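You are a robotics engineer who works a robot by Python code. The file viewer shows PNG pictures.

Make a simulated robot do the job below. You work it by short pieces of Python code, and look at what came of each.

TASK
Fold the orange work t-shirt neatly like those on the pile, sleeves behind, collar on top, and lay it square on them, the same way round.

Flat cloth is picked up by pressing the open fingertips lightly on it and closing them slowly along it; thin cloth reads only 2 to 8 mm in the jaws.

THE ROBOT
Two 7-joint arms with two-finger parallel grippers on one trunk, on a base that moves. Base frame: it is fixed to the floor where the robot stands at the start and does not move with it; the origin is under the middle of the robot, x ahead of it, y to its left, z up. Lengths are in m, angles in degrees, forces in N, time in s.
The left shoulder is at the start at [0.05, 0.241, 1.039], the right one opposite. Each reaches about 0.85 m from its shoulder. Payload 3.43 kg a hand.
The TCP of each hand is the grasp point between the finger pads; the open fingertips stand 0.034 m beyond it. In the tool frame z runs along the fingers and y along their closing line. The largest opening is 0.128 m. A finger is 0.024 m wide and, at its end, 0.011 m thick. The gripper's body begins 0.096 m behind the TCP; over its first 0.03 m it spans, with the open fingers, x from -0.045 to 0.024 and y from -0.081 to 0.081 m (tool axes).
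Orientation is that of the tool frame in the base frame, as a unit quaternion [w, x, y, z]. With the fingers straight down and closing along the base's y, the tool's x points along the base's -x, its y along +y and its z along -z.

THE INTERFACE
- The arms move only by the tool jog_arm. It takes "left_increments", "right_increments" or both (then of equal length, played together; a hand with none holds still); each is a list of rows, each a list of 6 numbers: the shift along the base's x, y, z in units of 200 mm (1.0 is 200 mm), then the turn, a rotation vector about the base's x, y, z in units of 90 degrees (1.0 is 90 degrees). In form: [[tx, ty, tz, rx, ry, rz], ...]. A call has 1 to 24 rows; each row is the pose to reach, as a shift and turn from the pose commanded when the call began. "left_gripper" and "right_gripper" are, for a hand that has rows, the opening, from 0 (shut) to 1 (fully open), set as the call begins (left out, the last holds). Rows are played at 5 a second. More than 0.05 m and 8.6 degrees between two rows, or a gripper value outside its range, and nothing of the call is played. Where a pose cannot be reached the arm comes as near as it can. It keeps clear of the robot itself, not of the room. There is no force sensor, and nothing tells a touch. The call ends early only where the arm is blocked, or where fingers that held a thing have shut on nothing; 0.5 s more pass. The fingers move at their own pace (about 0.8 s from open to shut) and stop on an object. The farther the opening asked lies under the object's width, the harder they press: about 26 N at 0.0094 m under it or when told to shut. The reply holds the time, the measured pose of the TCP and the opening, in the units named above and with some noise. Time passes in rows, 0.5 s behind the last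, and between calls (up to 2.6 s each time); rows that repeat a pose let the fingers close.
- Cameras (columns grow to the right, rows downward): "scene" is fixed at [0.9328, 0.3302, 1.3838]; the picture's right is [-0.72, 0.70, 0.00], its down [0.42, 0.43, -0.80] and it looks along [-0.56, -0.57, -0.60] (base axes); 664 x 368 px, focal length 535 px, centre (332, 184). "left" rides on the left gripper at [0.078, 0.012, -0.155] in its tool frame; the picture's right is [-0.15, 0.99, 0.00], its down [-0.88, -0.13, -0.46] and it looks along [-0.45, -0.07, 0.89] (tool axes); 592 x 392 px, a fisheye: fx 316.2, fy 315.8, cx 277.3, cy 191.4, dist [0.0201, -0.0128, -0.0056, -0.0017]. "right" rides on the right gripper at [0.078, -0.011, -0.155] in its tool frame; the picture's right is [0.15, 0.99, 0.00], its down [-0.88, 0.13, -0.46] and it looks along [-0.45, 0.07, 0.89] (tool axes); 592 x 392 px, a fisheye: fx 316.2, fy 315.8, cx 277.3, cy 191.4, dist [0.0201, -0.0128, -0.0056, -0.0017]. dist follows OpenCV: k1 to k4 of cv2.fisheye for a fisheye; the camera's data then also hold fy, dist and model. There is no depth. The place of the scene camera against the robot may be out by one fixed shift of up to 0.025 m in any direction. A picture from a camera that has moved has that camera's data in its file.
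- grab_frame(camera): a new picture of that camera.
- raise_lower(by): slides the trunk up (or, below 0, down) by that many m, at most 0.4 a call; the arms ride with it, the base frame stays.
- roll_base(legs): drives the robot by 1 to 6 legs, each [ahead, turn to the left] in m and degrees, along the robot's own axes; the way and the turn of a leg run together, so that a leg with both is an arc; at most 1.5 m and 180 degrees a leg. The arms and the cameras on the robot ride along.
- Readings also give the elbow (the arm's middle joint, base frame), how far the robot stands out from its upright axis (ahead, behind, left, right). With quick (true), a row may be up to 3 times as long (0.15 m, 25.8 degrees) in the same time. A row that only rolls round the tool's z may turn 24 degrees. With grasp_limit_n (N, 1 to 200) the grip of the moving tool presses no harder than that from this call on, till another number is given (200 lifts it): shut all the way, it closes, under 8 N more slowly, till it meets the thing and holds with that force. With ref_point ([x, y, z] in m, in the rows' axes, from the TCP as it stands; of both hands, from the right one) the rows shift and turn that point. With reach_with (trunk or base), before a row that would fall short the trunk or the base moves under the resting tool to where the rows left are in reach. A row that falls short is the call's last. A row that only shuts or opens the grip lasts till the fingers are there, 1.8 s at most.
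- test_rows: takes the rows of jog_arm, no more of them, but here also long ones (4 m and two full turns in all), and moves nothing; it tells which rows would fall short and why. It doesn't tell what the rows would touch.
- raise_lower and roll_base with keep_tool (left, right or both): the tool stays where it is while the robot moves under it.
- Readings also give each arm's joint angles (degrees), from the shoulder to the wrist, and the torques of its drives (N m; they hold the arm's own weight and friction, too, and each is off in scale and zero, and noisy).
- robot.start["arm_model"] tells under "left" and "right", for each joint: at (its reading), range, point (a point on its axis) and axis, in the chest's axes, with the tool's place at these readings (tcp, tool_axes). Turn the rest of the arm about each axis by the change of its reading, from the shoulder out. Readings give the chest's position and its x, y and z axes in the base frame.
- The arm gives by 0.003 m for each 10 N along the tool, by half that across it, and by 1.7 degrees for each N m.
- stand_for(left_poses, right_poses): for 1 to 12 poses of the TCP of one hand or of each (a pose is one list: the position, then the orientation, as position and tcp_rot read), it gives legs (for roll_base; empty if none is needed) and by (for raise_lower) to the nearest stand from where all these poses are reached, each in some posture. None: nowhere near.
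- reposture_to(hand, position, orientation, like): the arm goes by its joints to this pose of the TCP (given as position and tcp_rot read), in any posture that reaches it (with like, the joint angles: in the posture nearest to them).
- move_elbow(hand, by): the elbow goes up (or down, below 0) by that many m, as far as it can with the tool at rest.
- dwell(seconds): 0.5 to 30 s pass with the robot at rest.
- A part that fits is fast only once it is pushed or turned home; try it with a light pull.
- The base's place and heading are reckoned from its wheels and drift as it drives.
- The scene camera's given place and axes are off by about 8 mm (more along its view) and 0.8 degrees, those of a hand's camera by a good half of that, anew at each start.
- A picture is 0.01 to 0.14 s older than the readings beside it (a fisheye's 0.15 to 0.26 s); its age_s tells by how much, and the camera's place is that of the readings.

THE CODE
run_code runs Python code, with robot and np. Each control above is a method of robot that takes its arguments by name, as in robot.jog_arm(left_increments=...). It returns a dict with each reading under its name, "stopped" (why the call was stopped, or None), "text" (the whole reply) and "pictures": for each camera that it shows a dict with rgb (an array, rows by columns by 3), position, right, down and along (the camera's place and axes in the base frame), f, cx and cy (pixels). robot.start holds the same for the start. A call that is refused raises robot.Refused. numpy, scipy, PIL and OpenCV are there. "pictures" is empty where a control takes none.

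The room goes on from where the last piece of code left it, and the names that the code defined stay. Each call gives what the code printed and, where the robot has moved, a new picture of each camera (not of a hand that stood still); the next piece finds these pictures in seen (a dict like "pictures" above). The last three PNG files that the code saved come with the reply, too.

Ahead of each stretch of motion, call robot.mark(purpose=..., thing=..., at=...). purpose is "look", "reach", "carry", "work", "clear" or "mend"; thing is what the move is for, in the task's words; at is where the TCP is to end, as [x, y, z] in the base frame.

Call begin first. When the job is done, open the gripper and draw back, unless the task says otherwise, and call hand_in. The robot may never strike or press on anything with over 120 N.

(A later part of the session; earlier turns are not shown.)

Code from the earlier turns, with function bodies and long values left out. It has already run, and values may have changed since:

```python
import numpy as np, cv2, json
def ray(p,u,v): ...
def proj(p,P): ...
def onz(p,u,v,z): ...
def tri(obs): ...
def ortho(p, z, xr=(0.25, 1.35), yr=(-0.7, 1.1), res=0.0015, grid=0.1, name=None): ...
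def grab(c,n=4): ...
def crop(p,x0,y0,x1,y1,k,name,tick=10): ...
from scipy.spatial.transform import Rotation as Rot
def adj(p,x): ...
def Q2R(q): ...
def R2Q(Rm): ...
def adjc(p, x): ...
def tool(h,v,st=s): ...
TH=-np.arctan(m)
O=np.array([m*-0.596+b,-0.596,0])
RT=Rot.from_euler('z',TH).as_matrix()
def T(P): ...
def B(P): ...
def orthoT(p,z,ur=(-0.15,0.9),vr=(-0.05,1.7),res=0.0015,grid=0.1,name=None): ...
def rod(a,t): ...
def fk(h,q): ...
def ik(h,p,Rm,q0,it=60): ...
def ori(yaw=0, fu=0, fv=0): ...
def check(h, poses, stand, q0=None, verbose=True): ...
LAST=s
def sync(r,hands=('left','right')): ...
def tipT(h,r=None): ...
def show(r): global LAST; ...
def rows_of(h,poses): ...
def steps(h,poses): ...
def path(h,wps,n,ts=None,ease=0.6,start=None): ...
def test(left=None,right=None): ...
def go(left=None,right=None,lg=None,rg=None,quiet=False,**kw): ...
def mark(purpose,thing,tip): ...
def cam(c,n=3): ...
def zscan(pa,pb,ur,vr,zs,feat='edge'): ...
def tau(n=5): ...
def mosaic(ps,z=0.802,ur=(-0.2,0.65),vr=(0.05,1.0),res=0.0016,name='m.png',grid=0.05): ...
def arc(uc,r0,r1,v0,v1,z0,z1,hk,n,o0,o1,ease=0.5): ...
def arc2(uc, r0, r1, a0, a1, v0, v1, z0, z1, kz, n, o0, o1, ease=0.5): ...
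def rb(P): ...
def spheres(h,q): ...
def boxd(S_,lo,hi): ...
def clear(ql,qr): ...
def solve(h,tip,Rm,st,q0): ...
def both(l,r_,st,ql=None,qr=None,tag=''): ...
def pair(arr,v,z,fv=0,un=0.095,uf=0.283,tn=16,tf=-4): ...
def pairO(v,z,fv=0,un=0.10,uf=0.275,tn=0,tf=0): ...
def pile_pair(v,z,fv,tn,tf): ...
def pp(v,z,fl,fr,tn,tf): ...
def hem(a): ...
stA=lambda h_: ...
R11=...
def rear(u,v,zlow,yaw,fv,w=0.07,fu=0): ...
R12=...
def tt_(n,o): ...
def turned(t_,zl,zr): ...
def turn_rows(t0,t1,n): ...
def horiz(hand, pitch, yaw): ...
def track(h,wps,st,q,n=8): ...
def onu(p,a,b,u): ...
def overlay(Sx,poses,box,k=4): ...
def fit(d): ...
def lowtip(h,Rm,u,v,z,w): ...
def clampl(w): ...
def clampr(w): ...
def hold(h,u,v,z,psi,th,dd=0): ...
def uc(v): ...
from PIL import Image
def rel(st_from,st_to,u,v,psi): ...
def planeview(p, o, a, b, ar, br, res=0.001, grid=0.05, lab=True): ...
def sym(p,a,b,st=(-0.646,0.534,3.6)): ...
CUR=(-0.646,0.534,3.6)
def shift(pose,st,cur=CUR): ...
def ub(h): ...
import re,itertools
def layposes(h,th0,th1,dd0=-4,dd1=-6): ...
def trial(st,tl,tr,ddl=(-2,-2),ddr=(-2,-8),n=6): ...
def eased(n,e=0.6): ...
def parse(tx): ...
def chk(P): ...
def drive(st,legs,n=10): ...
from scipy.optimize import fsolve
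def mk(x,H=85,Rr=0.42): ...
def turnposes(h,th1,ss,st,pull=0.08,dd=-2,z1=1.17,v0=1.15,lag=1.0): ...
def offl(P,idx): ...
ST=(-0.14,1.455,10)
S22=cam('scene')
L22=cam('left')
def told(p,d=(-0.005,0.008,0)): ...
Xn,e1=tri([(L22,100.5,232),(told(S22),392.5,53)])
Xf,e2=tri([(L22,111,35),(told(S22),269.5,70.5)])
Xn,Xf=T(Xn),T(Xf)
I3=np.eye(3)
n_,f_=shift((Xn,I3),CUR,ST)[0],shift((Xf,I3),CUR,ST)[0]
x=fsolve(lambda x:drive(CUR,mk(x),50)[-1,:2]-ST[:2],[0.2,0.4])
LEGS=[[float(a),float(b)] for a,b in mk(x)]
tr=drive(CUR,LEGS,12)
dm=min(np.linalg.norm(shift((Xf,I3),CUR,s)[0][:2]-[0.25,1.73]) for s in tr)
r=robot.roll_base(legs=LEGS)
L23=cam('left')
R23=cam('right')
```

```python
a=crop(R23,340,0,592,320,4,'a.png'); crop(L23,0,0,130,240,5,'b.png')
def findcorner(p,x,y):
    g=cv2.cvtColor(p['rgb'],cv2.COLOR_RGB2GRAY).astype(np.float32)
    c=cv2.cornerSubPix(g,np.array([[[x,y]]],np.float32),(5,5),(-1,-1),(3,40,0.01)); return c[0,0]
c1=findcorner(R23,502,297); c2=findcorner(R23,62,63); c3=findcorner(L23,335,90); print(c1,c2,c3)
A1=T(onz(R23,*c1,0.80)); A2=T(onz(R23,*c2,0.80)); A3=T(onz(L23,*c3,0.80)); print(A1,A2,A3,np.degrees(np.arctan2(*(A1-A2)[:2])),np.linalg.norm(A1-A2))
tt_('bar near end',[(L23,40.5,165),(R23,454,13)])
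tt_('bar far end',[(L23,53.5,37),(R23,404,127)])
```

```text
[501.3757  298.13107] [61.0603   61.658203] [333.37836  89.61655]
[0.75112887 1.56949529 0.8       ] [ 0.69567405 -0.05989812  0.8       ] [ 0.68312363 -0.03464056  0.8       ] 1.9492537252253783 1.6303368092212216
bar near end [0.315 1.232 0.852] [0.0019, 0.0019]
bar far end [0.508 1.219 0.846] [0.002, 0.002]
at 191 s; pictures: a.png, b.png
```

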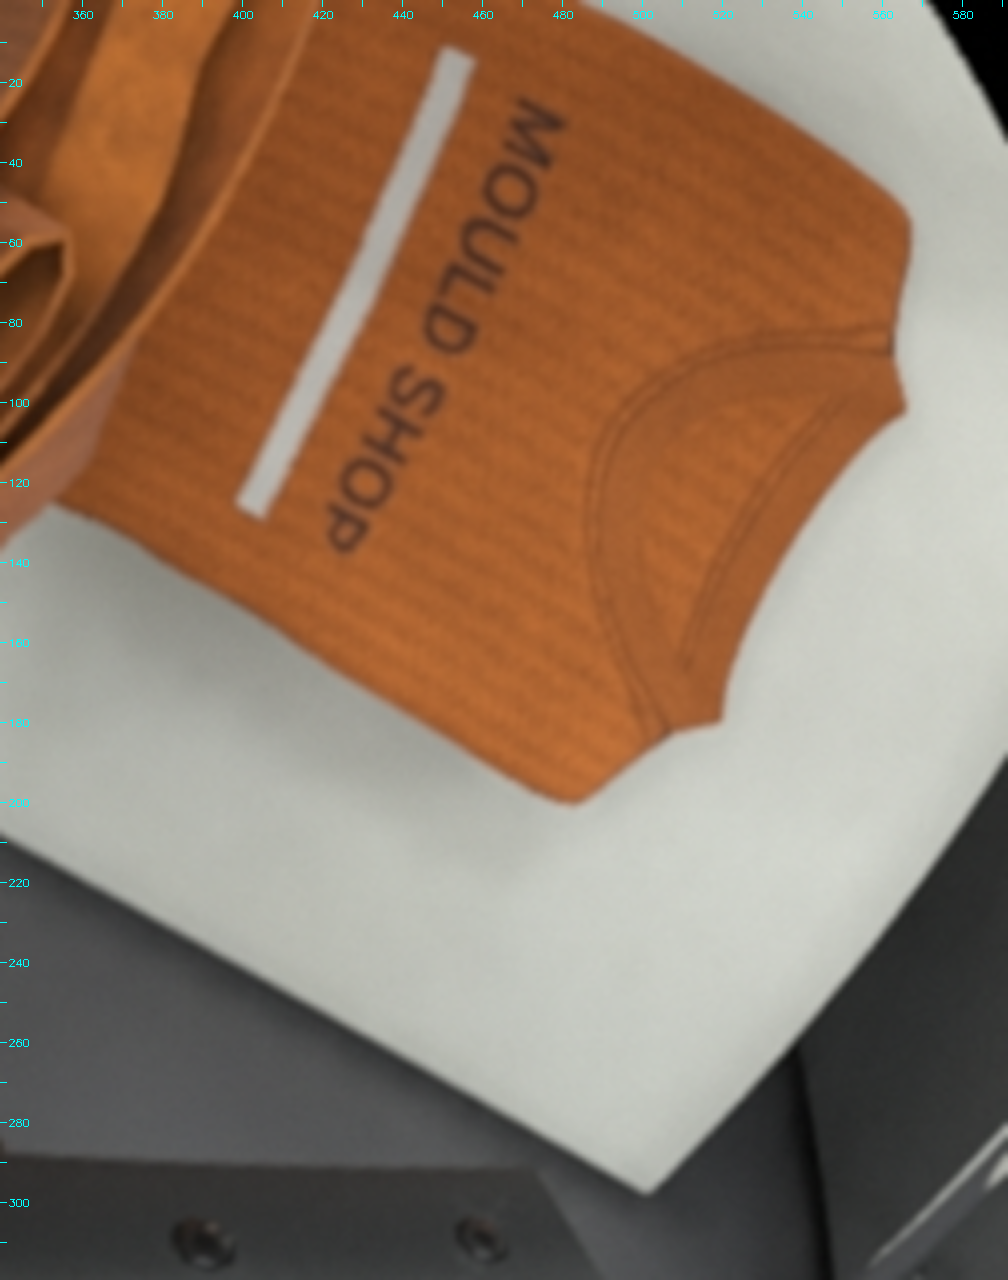

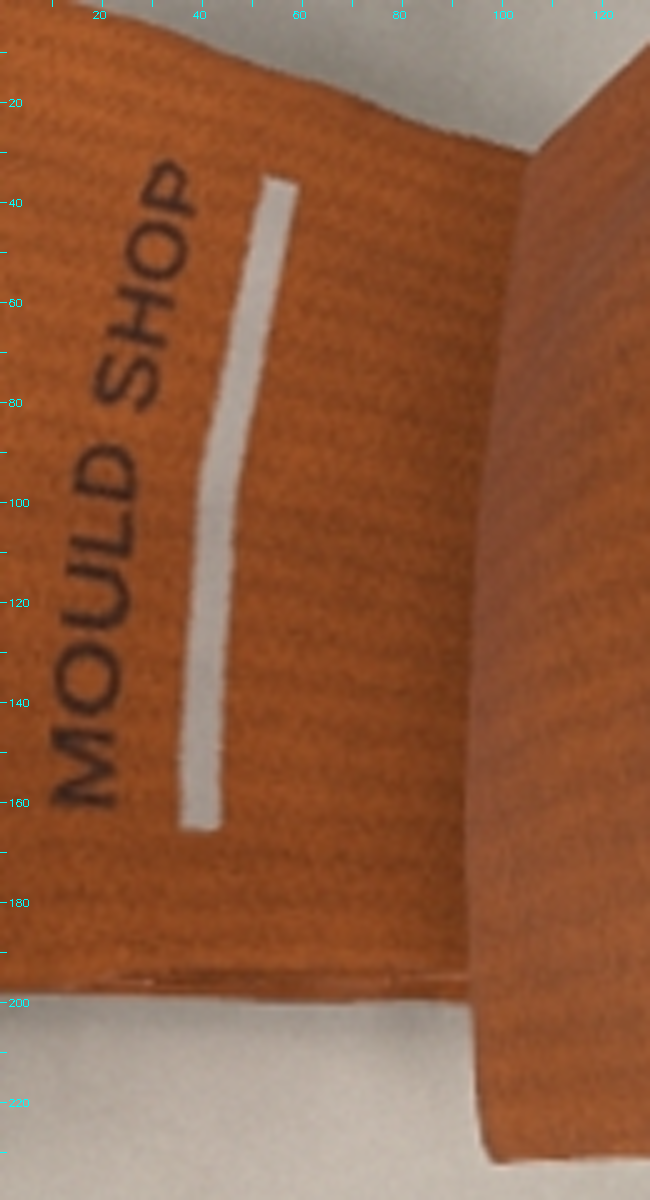

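```python
def reanchor(told_pt,true_pt,dang):
    # dang: degrees to add to told table-frame headings
    global O,RT,TH
    Pb=B(told_pt); TH=TH-np.radians(dang); RT=Rot.from_euler('z',TH).as_matrix()
    O=Pb-RT@np.array(true_pt); O[2]=0
print(O,np.degrees(TH),RT.round(4))
OLD=(O.copy(),RT.copy(),TH)
reanchor([0.751,1.5695,0.8],[0.73,1.6,0.8],1.9)
show(r)
for n,px in(('near shoulder',(566,52)),('near neck',(565,102)),('far neck',(519,179)),('far shoulder',(483,200)),('far edge',(355,126)),('near edge',(490,1))):
    print(n,T(onz(R23,*px,0.848)).round(3))
for n,px in(('near edge',(2,196)),('near edge',(90,194)),('far edge',(20,2)),('far edge',(104,30))):
    print(n,T(onz(L23,*px,0.848)).round(3))
tt_('bar near end',[(L23,40,165.5),(R23,454.5,12.5)])
tt_('bar far end',[(L23,56,35.5),(R23,401.5,127.5)])
```

```text
[ 0.31753556 -0.596       0.        ] -7.428019141976505 [[ 0.9916  0.1293  0.    ]
 [-0.1293  0.9916 -0.    ]
 [-0.      0.      1.    ]]
t 190.8 stopped stopped in leg 3: the robot was blocked (the scanner: something stands in the base's way); the commanded pose is now the measured one base [-0.233  1.42 ] 18.0 chest z 1.2039 out [0.63, 0.28, 0.3, 0.44]
  left tip [0.2572 1.1931 1.1761] cmd [0.2572 1.1931 1.1761] z-axis [ 0.47 -0.77 -0.43] y-axis [ 0.04 -0.46  0.89] w 0.0058 
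     q [82.8, -13.4, -67.2, 85.5, -121.1, 52.0, 99.8] tau [11.66, -1.58, 6.7, 1.7, -0.39, -1.06, -0.1]
  right tip [0.4595 1.1939 1.1761] cmd [0.4595 1.1939 1.1761] z-axis [ 0.18 -0.48 -0.86] y-axis [-0.07  0.86 -0.5 ] w 0.0068 
     q [122.1, 26.3, -118.0, 49.1, -91.6, 106.6, -157.7] tau [20.31, -2.18, 2.4, -3.27, -0.61, 0.05, -0.01]
near shoulder [0.275 1.423 0.848]
near neck [0.341 1.452 0.848]
far neck [0.483 1.446 0.848]
far shoulder [0.545 1.413 0.848]
far edge [0.534 1.169 0.848]
near edge [0.266 1.292 0.848]
near edge [0.266 1.303 0.848]
near edge [0.263 1.17  0.848]
far edge [0.544 1.31  0.848]
far edge [0.532 1.152 0.848]
bar near end [0.304 1.249 0.852] [0.0017, 0.0017]
bar far end [0.5   1.238 0.849] [0.0018, 0.0018]
at 191 s; pictures: none, as the robot has not moved
```

```python
def uc(v): return 0.403+(v-1.29)*0.055
PSI=86.9; CUR=(-0.233,1.42,18.0)
def seq(poses,heads,n0=3,n=2):
    P={}
    for h in('left','right'):
        w=[shift(p[h],(CUR[0],CUR[1],hd),CUR) for p,hd in zip(poses,heads)]
        out=path(h,[w[0]],n0,ease=0)
        for a,b in zip(w,w[1:]): out+=path(h,[b],n,ease=0,start=a)
        P[h]=out
    return P
def pp(v,z,tl,tr,ddl=0,ddr=0,dv=0): return {'left':hold('left',uc(v),v+dv,z,PSI,tl,ddl),'right':hold('right',uc(v),v-dv,z,PSI,tr,ddr)}
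for hd in (18,12,6,0):
  for tl,tr,ddl,ddr in((-62,-30,-2,-2),(-72,-30,-2,-4),(-80,-30,-2,-6),(-72,-20,-6,-8)):
    print(hd,tl,tr,ddl,ddr,chk(seq([pp(1.13,1.16,tl,tr,ddl,ddr),pp(1.135,1.12,tl,tr,ddl,ddr),pp(1.235,1.055,tl,tr,ddl,ddr)],[hd]*3)))
```

```text
18 -62 -30 -2 -2 left 3, 4 the arm would meet the robot's bod 0.028 | right 3, 4, 7 the arm would meet the other arm 0.022
18 -72 -30 -2 -4 left 3, 4, 5 the arm would meet the robot's bod 0.014
18 -80 -30 -2 -6 left 3 the arm would meet the robot's bod 0.009
18 -72 -20 -6 -8 left 3, 4, 5 the arm would meet the robot's bod 0.011
12 -62 -30 -2 -2 right 2, 3, 4, 5, 6, 7 the arm would meet the other arm 0.013
12 -72 -30 -2 -4 right 3, 4, 5, 6, 7 joint 7 at its end (1 is at the sh 0.025
12 -80 -30 -2 -6 right 3, 4, 6, 7 joint 7 at its end (1 is at the sh 0.014
12 -72 -20 -6 -8 OK
6 -62 -30 -2 -2 right 2, 3, 4, 5, 6, 7 the arm would meet the other arm 0.035
6 -72 -30 -2 -4 right 2, 3, 4, 5, 6, 7 joint 7 at its end (1 is at the sh 0.023
6 -80 -30 -2 -6 right 2, 3, 4, 5, 6, 7 joint 7 at its end (1 is at the sh 0.015
6 -72 -20 -6 -8 right 2, 3, 4, 5, 6, 7 joint 7 at its end (1 is at the sh 0.007
0 -62 -30 -2 -2 right 2, 3, 4, 5, 6, 7 the arm would meet the other arm 0.063
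0 -72 -30 -2 -4 right 2, 3, 4, 5, 6, 7 joint 7 at its end (1 is at the sh 0.053
0 -80 -30 -2 -6 right 2, 3, 4, 5, 6, 7 joint 7 at its end (1 is at the sh 0.045
0 -72 -20 -6 -8 right 2, 3, 4, 5, 6, 7 joint 7 at its end (1 is at the sh 0.038
at 191 s; pictures: scene
```

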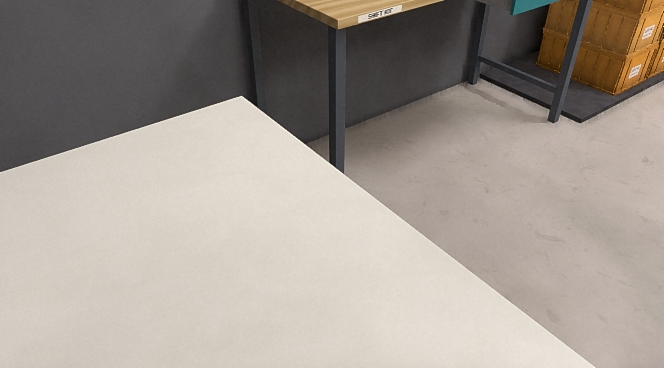

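```python
print(T(onz(L23,97,232,0.893)).round(3),T(onz(L23,105,30,0.898)).round(3))
for hd in (18,28,36,44):
  for tl,tr,ddl,ddr in((-60,-35,-2,-6),(-55,-25,-2,-10),(-55,-15,-2,-14),(-50,-10,-2,-20)):
    print(hd,tl,tr,ddl,ddr,chk(seq([pp(1.225,1.06,-70,-25,-2,-8),pp(1.315,0.965,tl-3,tr,ddl,ddr),pp(1.385,0.875,tl,tr,ddl,ddr)],[18,(18+hd)/2+0.15*(hd-18),hd])))
```

```text
[0.211 1.185 0.893] [0.498 1.175 0.898]
18 -60 -35 -2 -6 right 5, 6, 7 the arm is stretched 0.044
18 -55 -25 -2 -10 right 6, 7 joint 4 at its end (1 is at the sh 0.01
18 -55 -15 -2 -14 OK
18 -50 -10 -2 -20 OK
28 -60 -35 -2 -6 right 6, 7 the arm is stretched 0.019
28 -55 -25 -2 -10 OK
28 -55 -15 -2 -14 OK
28 -50 -10 -2 -20 OK
36 -60 -35 -2 -6 left 7 the arm would meet the robot's bod 0.033
36 -55 -25 -2 -10 left 7 the arm would meet the robot's bod 0.022
36 -55 -15 -2 -14 left 7 the arm would meet the robot's bod 0.022
36 -50 -10 -2 -20 left 7 the arm would meet the robot's bod 0.022
44 -60 -35 -2 -6 left 5, 6, 7 the arm would meet the robot's bod 0.02
44 -55 -25 -2 -10 left 5, 6, 7 the arm would meet the robot's bod 0.02
44 -55 -15 -2 -14 left 5, 6, 7 the arm would meet the robot's bod 0.02
44 -50 -10 -2 -20 left 5, 6, 7 the arm would meet the robot's bod 0.02
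at 191 s; pictures: scene
```

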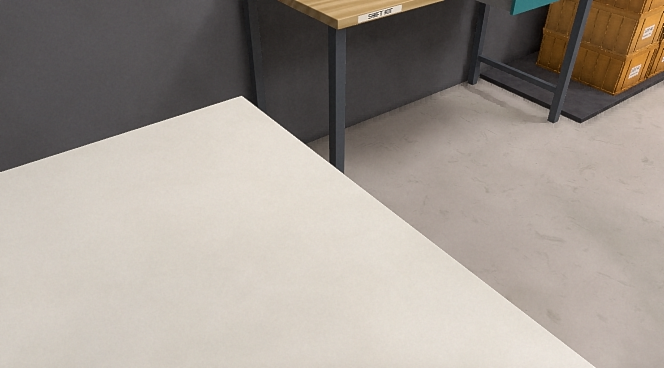

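```python
for v0,tl,ddl,tr,ddr in itertools.product((1.125,1.135),(-72,-82),(-6,-12),(-20,-28),(-6,)):
    print(v0,tl,ddl,tr,ddr,chk(seq([pp(v0,1.14,tl,tr,ddl,ddr),pp(v0+0.015,1.11,tl,tr,ddl,ddr),pp(1.225,1.055,tl+6,-22,ddl,-8)],[18]*3,n0=4)))
```

```text
1.125 -72 -6 -20 -6 left 4, 5 the arm would meet the robot's bod 0.019
1.125 -72 -6 -28 -6 left 4, 5 the arm would meet the robot's bod 0.019
1.125 -72 -12 -20 -6 left 4, 5 the arm would meet the robot's bod 0.021
1.125 -72 -12 -28 -6 left 4, 5 the arm would meet the robot's bod 0.021
1.125 -82 -6 -20 -6 left 4 the arm would meet the robot's bod 0.007
1.125 -82 -6 -28 -6 left 4 the arm would meet the robot's bod 0.007
1.125 -82 -12 -20 -6 left 4 the arm would meet the robot's bod 0.011
1.125 -82 -12 -28 -6 left 4 the arm would meet the robot's bod 0.011
1.135 -72 -6 -20 -6 left 4 the arm would meet the robot's bod 0.008
1.135 -72 -6 -28 -6 left 4 the arm would meet the robot's bod 0.008
1.135 -72 -12 -20 -6 left 4 the arm would meet the robot's bod 0.009
1.135 -72 -12 -28 -6 left 4 the arm would meet the robot's bod 0.009
1.135 -82 -6 -20 -6 OK
1.135 -82 -6 -28 -6 OK
1.135 -82 -12 -20 -6 OK
1.135 -82 -12 -28 -6 OK
at 191 s; pictures: scene
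```

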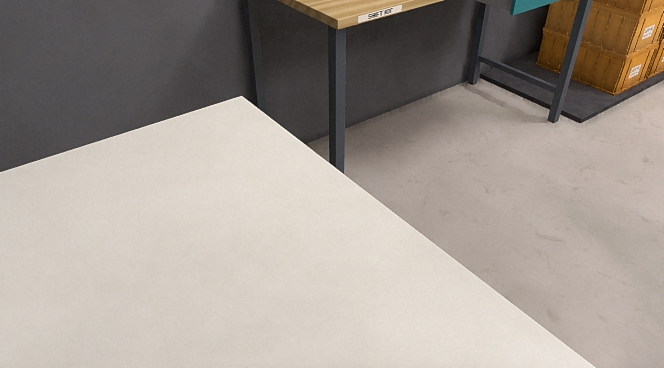

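```python
for tl,ddl,tr,ddr,v0 in((-80,-3,-30,-6,1.136),(-82,-3,-28,-6,1.136),(-82,-6,-28,-6,1.135)):
    s0=pp(v0,1.148,tl,tr,ddl,ddr)
    P={h:path(h,[s0[h]],7) for h in s0}
    c=chk(P); print(tl,ddl,tr,ddr,c,steps('left',P['left']),steps('right',P['right']))
    if c=='OK': break
if c=='OK':
    mark('carry','folded orange t-shirt',(uc(v0),v0,1.148))
    r=go(P['left'],P['right'])
```

```text
-80 -3 -30 -6 OK (np.float64(0.0179), np.float64(4.3)) (np.float64(0.0189), np.float64(1.5))
t 194.1 stopped None base [-0.233  1.42 ] 18.0 chest z 1.2031 out [0.66, 0.28, 0.3, 0.52]
  left tip [0.3051 1.1406 1.1483] cmd [0.3057 1.1408 1.148 ] z-axis [ 0.37 -0.91 -0.16] y-axis [-0.01 -0.17  0.99] w 0.0058 
     q [79.9, -17.7, -79.9, 64.5, -86.1, 17.4, 67.5] tau [12.64, -1.76, 6.46, 2.13, 0.06, -1.28, -0.06]
  right tip [0.5059 1.1297 1.1478] cmd [0.5064 1.1299 1.148 ] z-axis [ 0.18 -0.5  -0.85] y-axis [ 0.04  0.86 -0.5 ] w 0.0068 
     q [115.9, 26.1, -120.4, 34.5, -95.0, 99.2, -163.2] tau [21.55, -2.05, 1.62, -3.31, -0.65, -0.07, -0.01]
at 194 s; pictures: scene, right, left
```

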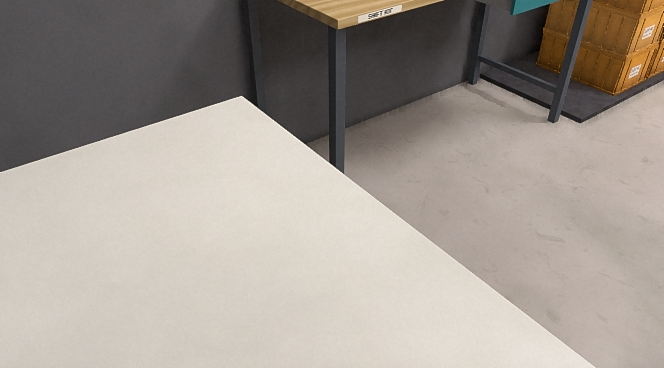

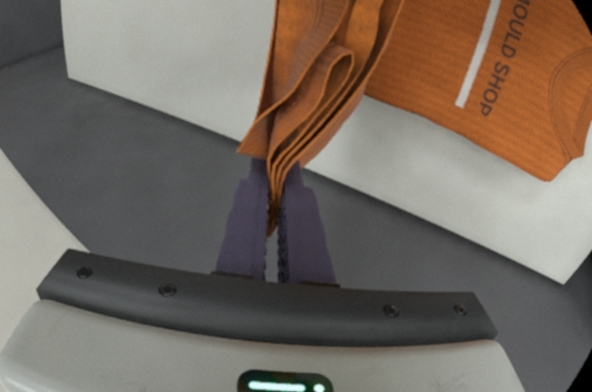

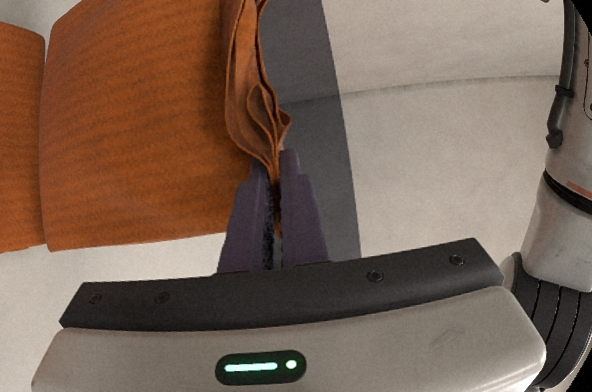

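```python
L24=cam('left');R24=cam('right')
crop(L24,0,0,240,280,4,'a.png')
mosaic([L24,R24],z=0.85,ur=(0.2,0.62),vr=(0.98,1.5),res=0.0008,name='b.png',grid=0.05)
for z in(0.865,0.875): print(z,T(onz(L24,50,251,z)).round(3),T(onz(L24,48,34,z)).round(3))
print('pile',T(onz(L24,42,37,0.847)).round(3),T(onz(L24,45,243,0.847)).round(3))
```

```text
0.865 [0.249 1.123 0.865] [0.523 1.097 0.865]
0.875 [0.251 1.13  0.875] [0.516 1.105 0.875]
pile [0.527 1.095 0.847] [0.258 1.116 0.847]
at 195 s; pictures: a.png, b.png
```

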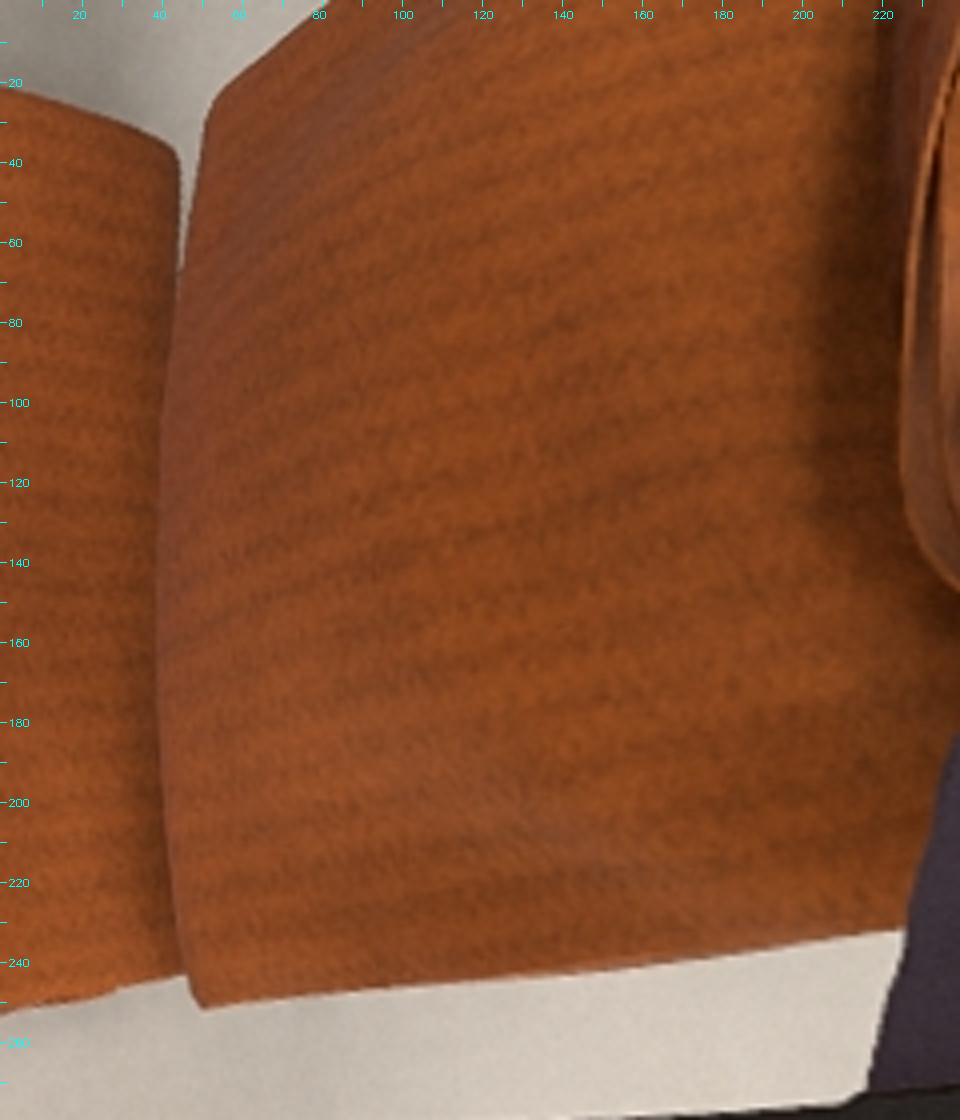

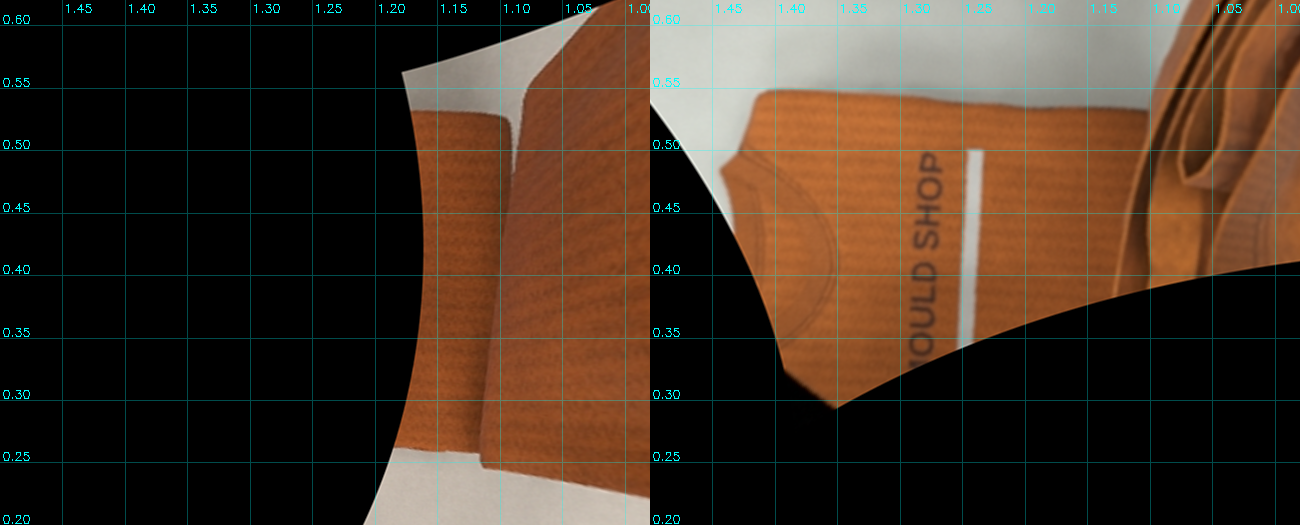

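```python
def uc(v): return 0.405+(v-1.29)*0.055
def layP(tre,ddre,n=20):
    W=[pp(1.147,1.12,-80,-30,-3,-6,dv=-0.005),pp(1.19,1.087,-77,-29,-3,-7,dv=-0.004),pp(1.243,1.04,-72,-26,-2,-8,dv=-0.002),pp(1.312,0.965,-66,-22,-2,-10),pp(1.36,0.905,-62,tre-2,-1,ddre+1),pp(1.383,0.874,-60,tre,-1,ddre)]
    return {h:path(h,[w[h] for w in W],n,ts=[0.1,0.26,0.44,0.68,0.88,1.0],ease=0.5) for h in('left','right')}
for tre,ddre in((-20,-12),(-17,-13),(-15,-14),(-12,-16)):
    P=layP(tre,ddre); c=chk(P); print(tre,ddre,c,steps('left',P['left']),steps('right',P['right']))
    if c=='OK': break
print(offl(P,(3,7,11,15,19)) if False else '')
if c=='OK':
    mark('carry','folded orange t-shirt onto the pile',(uc(1.383),1.383,0.874))
    r=go(P['left'],P['right'])
```

```text
-20 -12 right 17, 18, 19, 20 joint 4 at its end (1 is at the sh 0.013 (np.float64(0.0319), np.float64(2.0)) (np.float64(0.0312), np.float64(1.4))
-17 -13 OK (np.float64(0.0319), np.float64(2.0)) (np.float64(0.0312), np.float64(1.4))

t 199.1 stopped None base [-0.233  1.42 ] 18.0 chest z 1.2035 out [0.72, 0.28, 0.34, 0.3]
  left tip [0.3204 1.3869 0.8755] cmd [0.3212 1.3878 0.874 ] z-axis [ 0.35 -0.82 -0.46] y-axis [-0.03 -0.5   0.87] w 0.0058 
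     q [57.9, 10.1, -77.5, 67.7, -71.9, 34.6, 18.9] tau [12.44, -1.68, 5.81, 2.85, 0.41, -0.34, -0.19]
  right tip [0.5212 1.3753 0.8769] cmd [0.522  1.3769 0.874 ] z-axis [ 0.31 -0.3  -0.9 ] y-axis [ 0.06  0.95 -0.3 ] w 0.0071 
     q [86.1, 2.2, -114.5, 20.3, -94.3, 74.3, -138.7] tau [20.53, -1.69, 1.33, -1.85, 0.27, -0.76, 0.08]
at 199 s; pictures: scene, right, left
```

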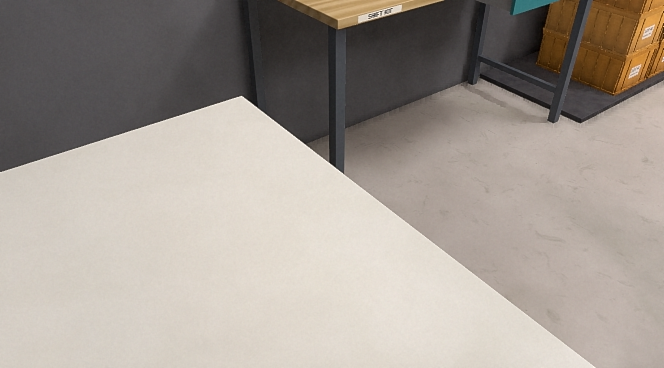

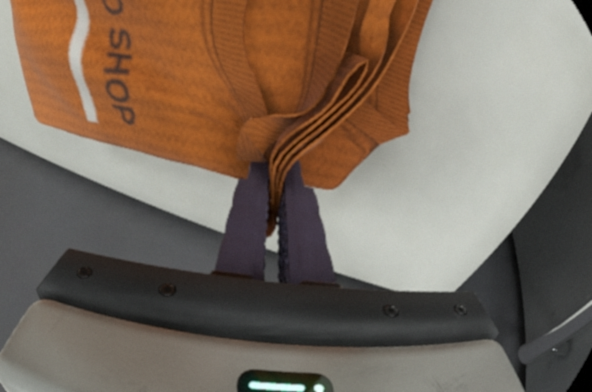

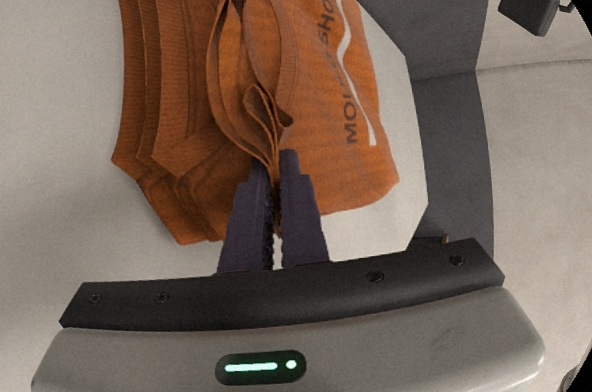

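```python
L25=cam('left');R25=cam('right')
mosaic([L25,R25],z=0.87,ur=(0.2,0.62),vr=(1.0,1.52),res=0.0008,name='b.png',grid=0.05)
crop(L25,100,0,420,260,4,'a.png'); crop(R25,0,0,440,260,3,'c.png')
```

```text
at 200 s; pictures: b.png, a.png, c.png
```

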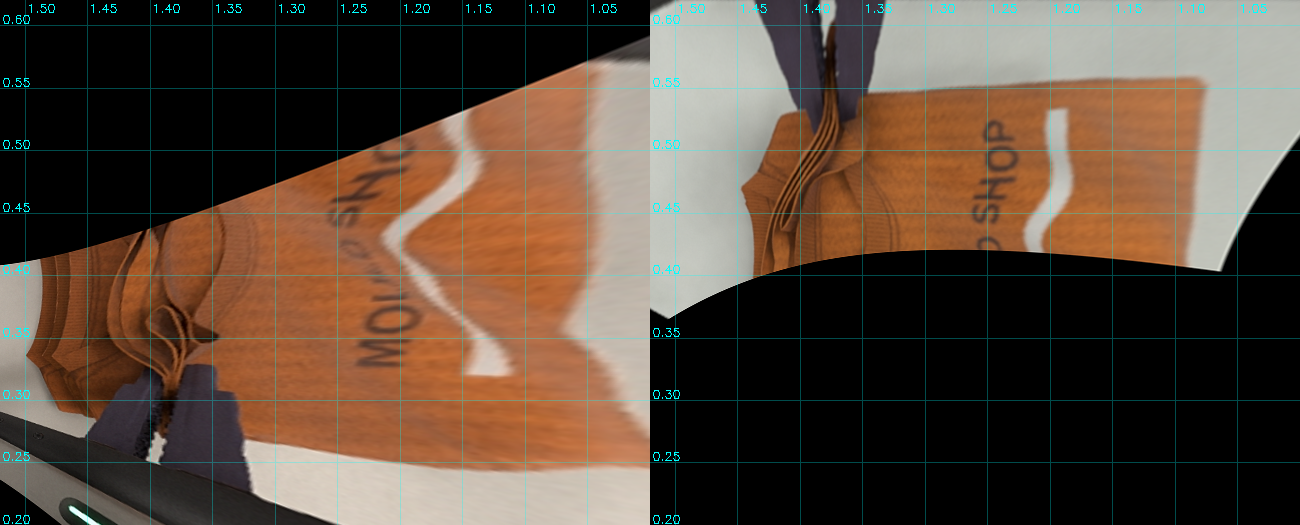

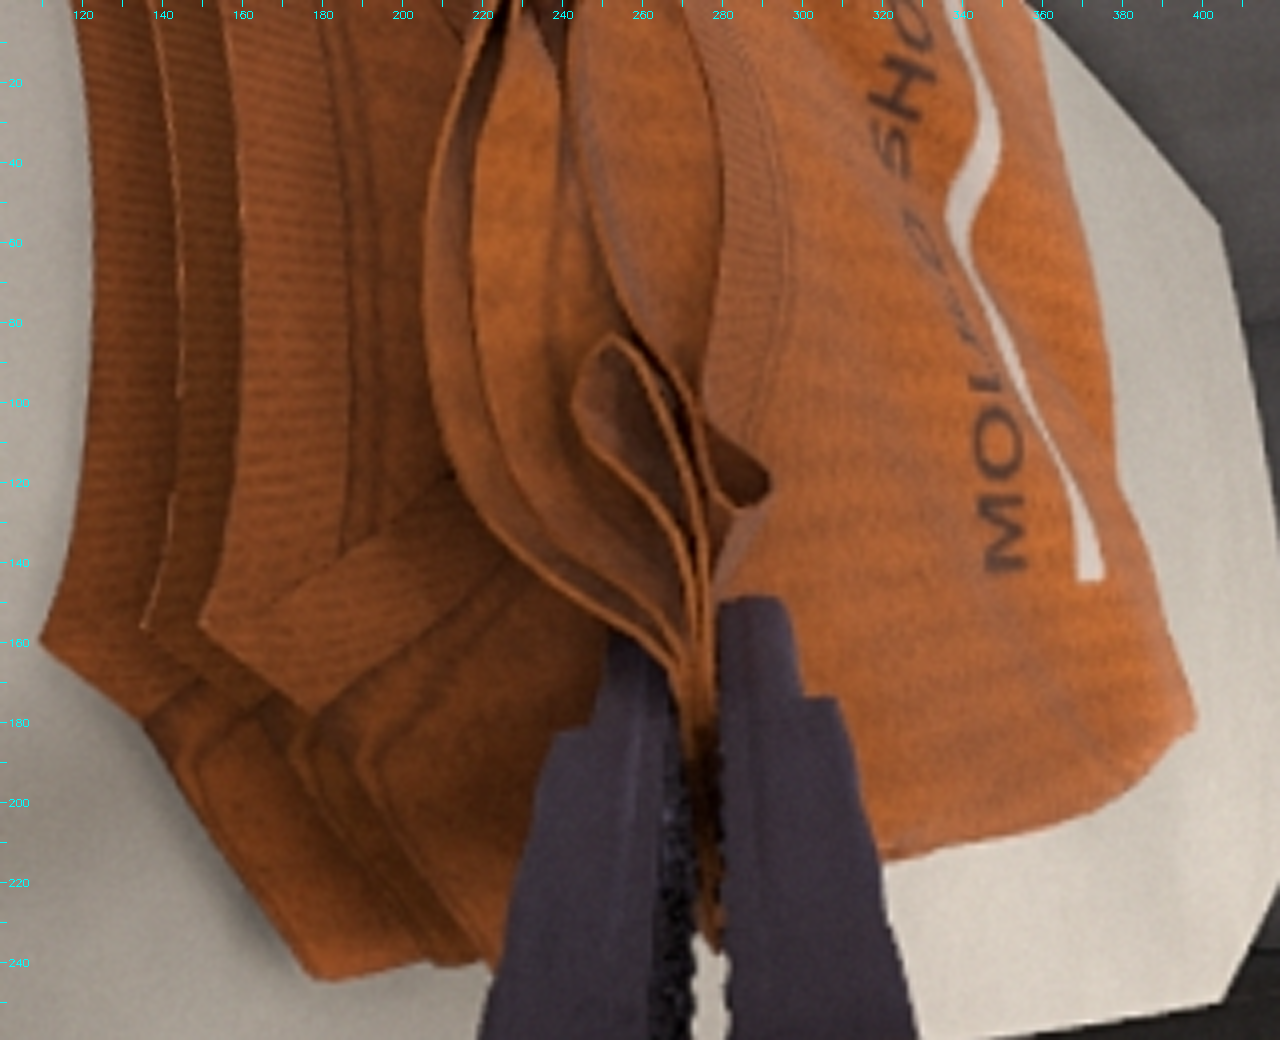

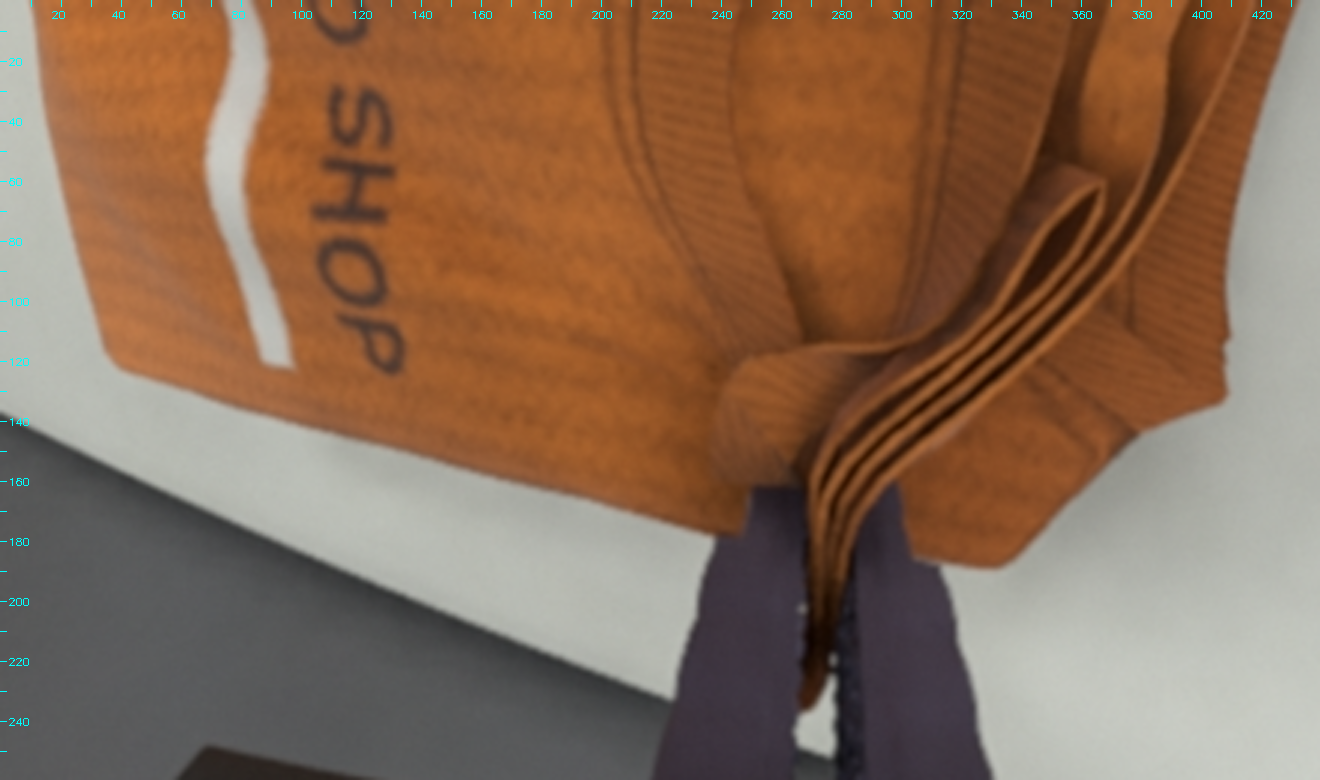

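```python
tt_('S',[(L25,322,40),(R25,119,38)])
tt_('H',[(L25,324,20),(R25,117,63)])
tt_('bar dip',[(L25,339,68),(R25,83,14)])
tt_('bar crest',[(L25,347,32),(R25,74,54)])
tt_('front collar',[(L25,276,25),(R25,245,70)])
for z in(0.87,0.88,0.89,0.90):
    print(z,'far corner',T(onz(R25,37,120,z)).round(3),'bar far',T(onz(R25,92,121,z)).round(3),'near corner',T(onz(L25,398,180,z)).round(3),'bar near',T(onz(L25,371,144,z)).round(3),'near edge',T(onz(L25,375,200,z)).round(3))
tt_('pile top neck near',[(L25,149,155),(R23,565,102)])
tt_('pile far neck',[(R25,408,131),(R23,519,179)])
print(T(L25['position']),T(R25['position']))
```

```text
S [0.445 1.251 0.87 ] [0.0037, 0.0037]
H [0.462 1.256 0.88 ] [0.0015, 0.0015]
bar dip [0.424 1.208 0.867] [0.0074, 0.0074]
bar crest [0.453 1.224 0.892] [0.0011, 0.0011]
front collar [0.442 1.351 0.876] [0.0128, 0.0128]
0.87 far corner [0.555 1.079 0.87 ] bar far [0.532 1.194 0.87 ] near corner [0.249 0.993 0.87 ] bar near [0.321 1.138 0.87 ] near edge [0.247 1.156 0.87 ]
0.88 far corner [0.544 1.101 0.88 ] bar far [0.523 1.209 0.88 ] near corner [0.255 1.04  0.88 ] bar near [0.321 1.173 0.88 ] near edge [0.253 1.19  0.88 ]
0.89 far corner [0.533 1.123 0.89 ] bar far [0.513 1.223 0.89 ] near corner [0.261 1.087 0.89 ] bar near [0.322 1.208 0.89 ] near edge [0.26  1.223 0.89 ]
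0.9 far corner [0.522 1.144 0.9  ] bar far [0.504 1.238 0.9  ] near corner [0.268 1.134 0.9  ] bar near [0.322 1.243 0.9  ] near edge [0.266 1.257 0.9  ]
pile top neck near [0.34  1.456 0.837] [0.001, 0.001]
pile far neck [0.487 1.452 0.835] [0.0013, 0.0013]
[0.32469811 1.56148548 0.99088234] [0.38361926 1.41966768 1.02621457]
at 200 s; pictures: none, as the robot has not moved
```

```python
tt_('cab handle far end',[(R23,560,314),(R25,525,356)])
tt_('cab handle far end',[(R23,560,314),(R25,525,356)])
print('elbows',T(LAST['left_elbow']).round(3),T(LAST['right_elbow']).round(3))
def hp(h,v,z,th,dd,du=0): 
    p=hold(h,uc(v)+du,v,z,PSI,th,dd); return p
WL=[hp('left',1.385,0.878,-60,-1),hp('left',1.40,0.882,-58,-1),hp('left',1.455,0.890,-47,-1),hp('left',1.48,0.93,-32,0)]
WR=[hp('right',1.386,0.880,-14,-13),hp('right',1.412,0.888,-7,-13),hp('right',1.475,0.884,9,-14),hp('right',1.495,0.925,14,-14)]
P={'left':path('left',WL,14,ts=[0.16,0.36,0.76,1],ease=0.3),'right':path('right',WR,14,ts=[0.16,0.36,0.76,1],ease=0.3)}
print(chk(P),steps('left',P['left']),steps('right',P['right']))
for h in P:
    for t,Rm in P[h][1::2]: print(h,t.round(3),'wrist',(t-0.29*Rm[:,2]).round(3))
```

```text
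cab handle far end [0.623 1.657 0.905] [0.0041, 0.0041]
cab handle far end [0.623 1.657 0.905] [0.0041, 0.0041]
elbows [-0.019  1.777  1.043] [0.184 1.304 1.174]
OK (np.float64(0.0134), np.float64(4.5)) (np.float64(0.0141), np.float64(3.7))
left [0.321 1.389 0.877] wrist [0.221 1.626 1.01 ]
left [0.322 1.394 0.88 ] wrist [0.221 1.629 1.016]
left [0.322 1.41  0.883] wrist [0.221 1.639 1.029]
left [0.324 1.436 0.886] wrist [0.222 1.651 1.051]
left [0.325 1.46  0.89 ] wrist [0.223 1.661 1.072]
left [0.326 1.475 0.907] wrist [0.225 1.647 1.117]
left [0.327 1.485 0.93 ] wrist [0.226 1.633 1.158]
right [0.522 1.378 0.878] wrist [0.432 1.454 1.143]
right [0.523 1.387 0.884] wrist [0.431 1.446 1.153]
right [0.524 1.413 0.888] wrist [0.43  1.443 1.161]
right [0.526 1.445 0.886] wrist [0.428 1.439 1.159]
right [0.527 1.469 0.884] wrist [0.426 1.432 1.153]
right [0.528 1.482 0.9  ] wrist [0.426 1.431 1.167]
right [0.528 1.489 0.925] wrist [0.426 1.428 1.189]
at 200 s; pictures: scene
```

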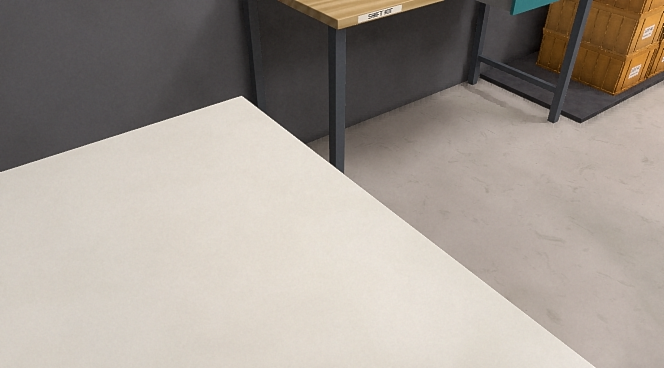

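```python
a=crop(R23,480,200,592,392,4,None);b=crop(R25,480,200,592,392,4,None);c=crop(R24,480,200,592,392,4,None)
Image.fromarray(np.concatenate([a,b,c],1)).save('a.png')
def oldT(P): return (np.asarray(P)-OLD[0])@OLD[1]
def rayT(p,x,y,old=False):
    o,d=ray(p,x,y)
    return (oldT(o),d@OLD[1]) if old else (T(o),d@RT)
for v in(1.64,1.68,1.72):
    out=[]
    for p,px,old in((R12,(541,210),1),(R12,(488,312),1),(R12,(510,217),1),(R11,(535,333),1),(R23,(560,314),0),(R25,(525,356),0),(R23,(555,385),0),(R12,(556,203),1),(R12,(572,226),1)):
        o,d=rayT(p,*px,old); out.append((o+d*(v-o[1])/d[1]).round(3)[[0,2]].tolist())
    print(v,out)
```

```text
1.64 [[0.238, 0.967], [0.585, 0.983], [0.3, 0.894], [0.593, 0.886], [0.607, 0.928], [0.611, 0.911], [0.627, 1.061], [0.201, 0.997], [0.229, 1.067]]
1.68 [[0.248, 0.963], [0.611, 0.98], [0.313, 0.887], [0.617, 0.879], [0.634, 0.885], [0.652, 0.89], [0.656, 1.031], [0.209, 0.995], [0.239, 1.068]]
1.72 [[0.258, 0.96], [0.637, 0.977], [0.325, 0.88], [0.641, 0.872], [0.662, 0.841], [0.693, 0.869], [0.686, 1.002], [0.218, 0.993], [0.248, 1.069]]
at 200 s; pictures: a.png
```

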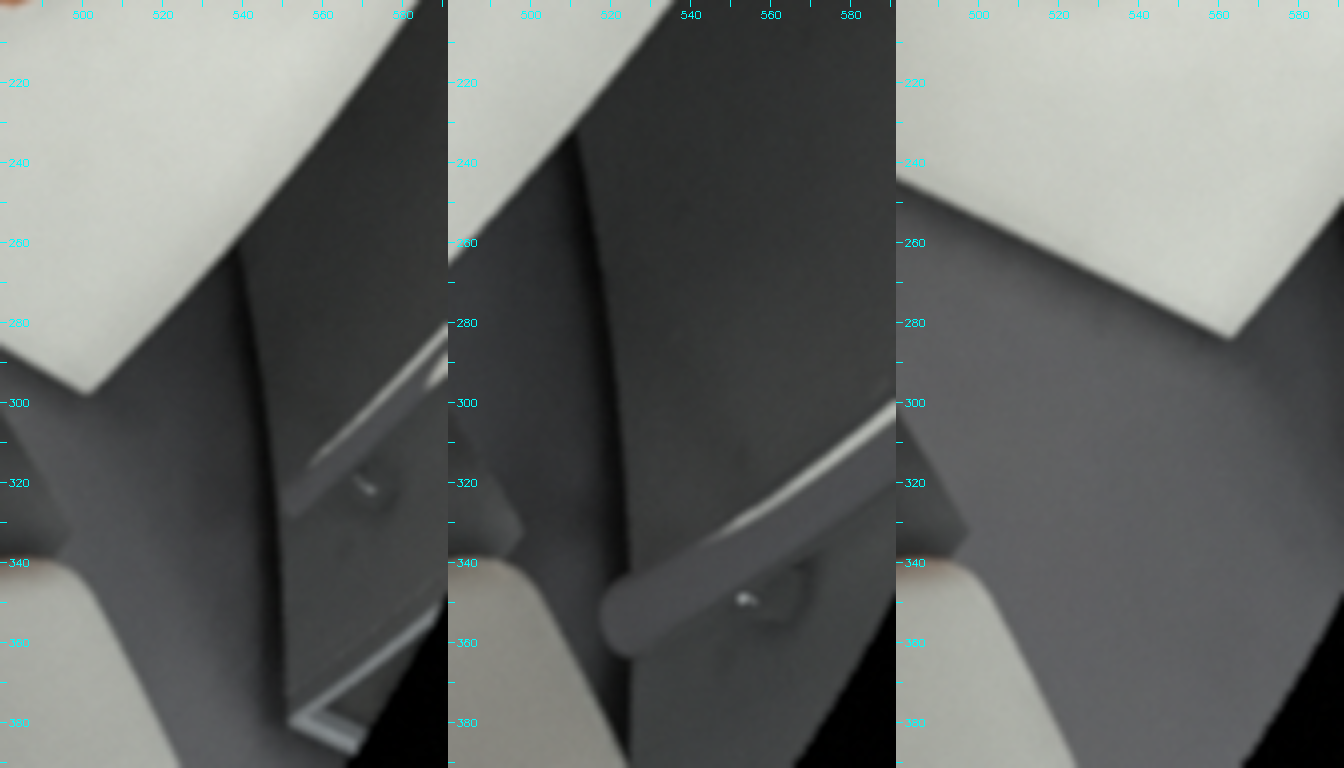

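```python
def triT(obs):
    A=np.zeros((3,3)); b=np.zeros(3); R=[]
    for p,x,y,old in obs:
        o,d=rayT(p,x,y,old); M=np.eye(3)-np.outer(d,d); A+=M; b+=M@o; R.append((o,M))
    X=np.linalg.solve(A,b); return X.round(3),[round(float(np.linalg.norm(M@(X-o))),4) for o,M in R]
print('handle end',triT([(R23,551,325,0),(R25,522,355,0)]))
print('post',triT([(R23,572,322,0),(R25,554,349,0)]))
print('far top corner',triT([(R23,552,379,0),(R12,488,312,1)]))
for v in(1.70,1.74,1.78):
    out=[]
    for px in((541,210),(510,217),(556,203),(572,226),(550,225)):
        o,d=rayT(R12,*px,1); out.append((o+d*(v-o[1])/d[1]).round(3)[[0,2]].tolist())
    print(v,out)
```

```text
handle end (array([0.668, 1.69 , 0.881]), [0.0003, 0.0003])
post (array([0.638, 1.723, 0.883]), [0.0027, 0.0027])
far top corner (array([0.675, 1.734, 0.979]), [0.0247, 0.0247])
1.7 [[0.253, 0.961], [0.319, 0.884], [0.213, 0.994], [0.243, 1.068], [0.275, 1.006]]
1.74 [[0.263, 0.958], [0.332, 0.877], [0.222, 0.992], [0.253, 1.069], [0.286, 1.004]]
1.78 [[0.273, 0.954], [0.345, 0.87], [0.23, 0.989], [0.262, 1.07], [0.297, 1.003]]
at 200 s; pictures: none, as the robot has not moved
```

```python
WL=[hp('left',1.385,0.878,-60,-1),hp('left',1.40,0.882,-56,-1),hp('left',1.455,0.889,-42,-1),hp('left',1.478,0.93,-28,0)]
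P={'left':path('left',WL,14,ts=[0.16,0.36,0.76,1],ease=0.3),'right':path('right',WR,14,ts=[0.16,0.36,0.76,1],ease=0.3)}
c=chk(P); print(c,steps('left',P['left']),steps('right',P['right']))
if c=='OK':
    mark('clear','folded orange t-shirt',(0.42,1.485,0.93))
    r=go(P['left'],P['right'],lg=0.028,rg=0.06)
```

```text
OK (np.float64(0.0133), np.float64(4.2)) (np.float64(0.0141), np.float64(3.7))
t 204.4 stopped None base [-0.233  1.42 ] 18.0 chest z 1.2034 out [0.77, 0.28, 0.36, 0.36]
  left tip [0.3264 1.4823 0.9298] cmd [0.3265 1.4828 0.93  ] z-axis [ 0.35 -0.45 -0.82] y-axis [-0.05 -0.88  0.47] w 0.0279 
     q [84.9, 14.3, -92.2, 79.1, -90.3, 50.9, 47.9] tau [14.71, 0.22, 6.46, 0.6, -0.14, -0.65, -0.04]
  right tip [0.5277 1.4886 0.9253] cmd [0.5281 1.4889 0.925 ] z-axis [ 0.35  0.21 -0.91] y-axis [0.05 0.97 0.24] w 0.0598 
     q [90.7, 13.7, -101.7, 38.9, -86.4, 59.8, -129.9] tau [23.39, -0.22, 2.58, -1.53, -0.12, -0.49, -0.07]
at 204 s; pictures: scene, right, left
```

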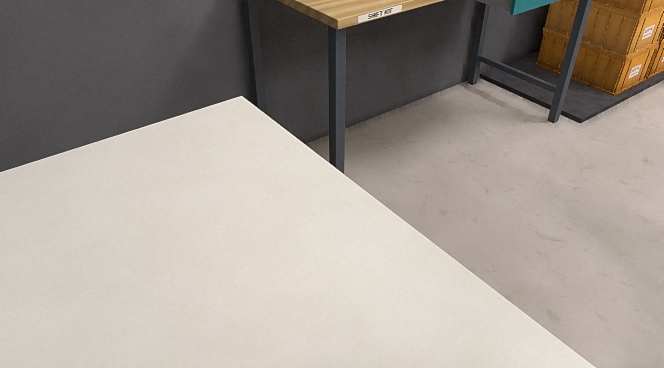

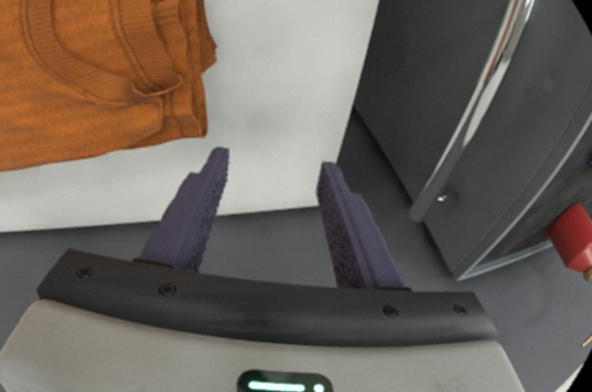

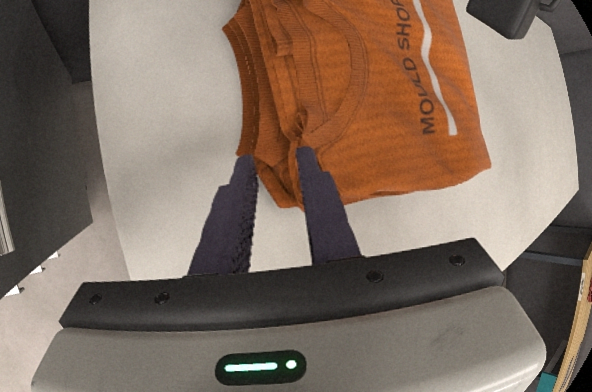

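```python
L26=cam('left');R26=cam('right')
crop(L26,210,0,500,230,4,'a.png'); crop(R26,0,0,240,190,5,'c.png')
mosaic([L26,R26],z=0.875,ur=(0.2,0.62),vr=(1.0,1.52),res=0.0008,name='b.png',grid=0.05)
```

```text
at 204 s; pictures: a.png, c.png, b.png
```

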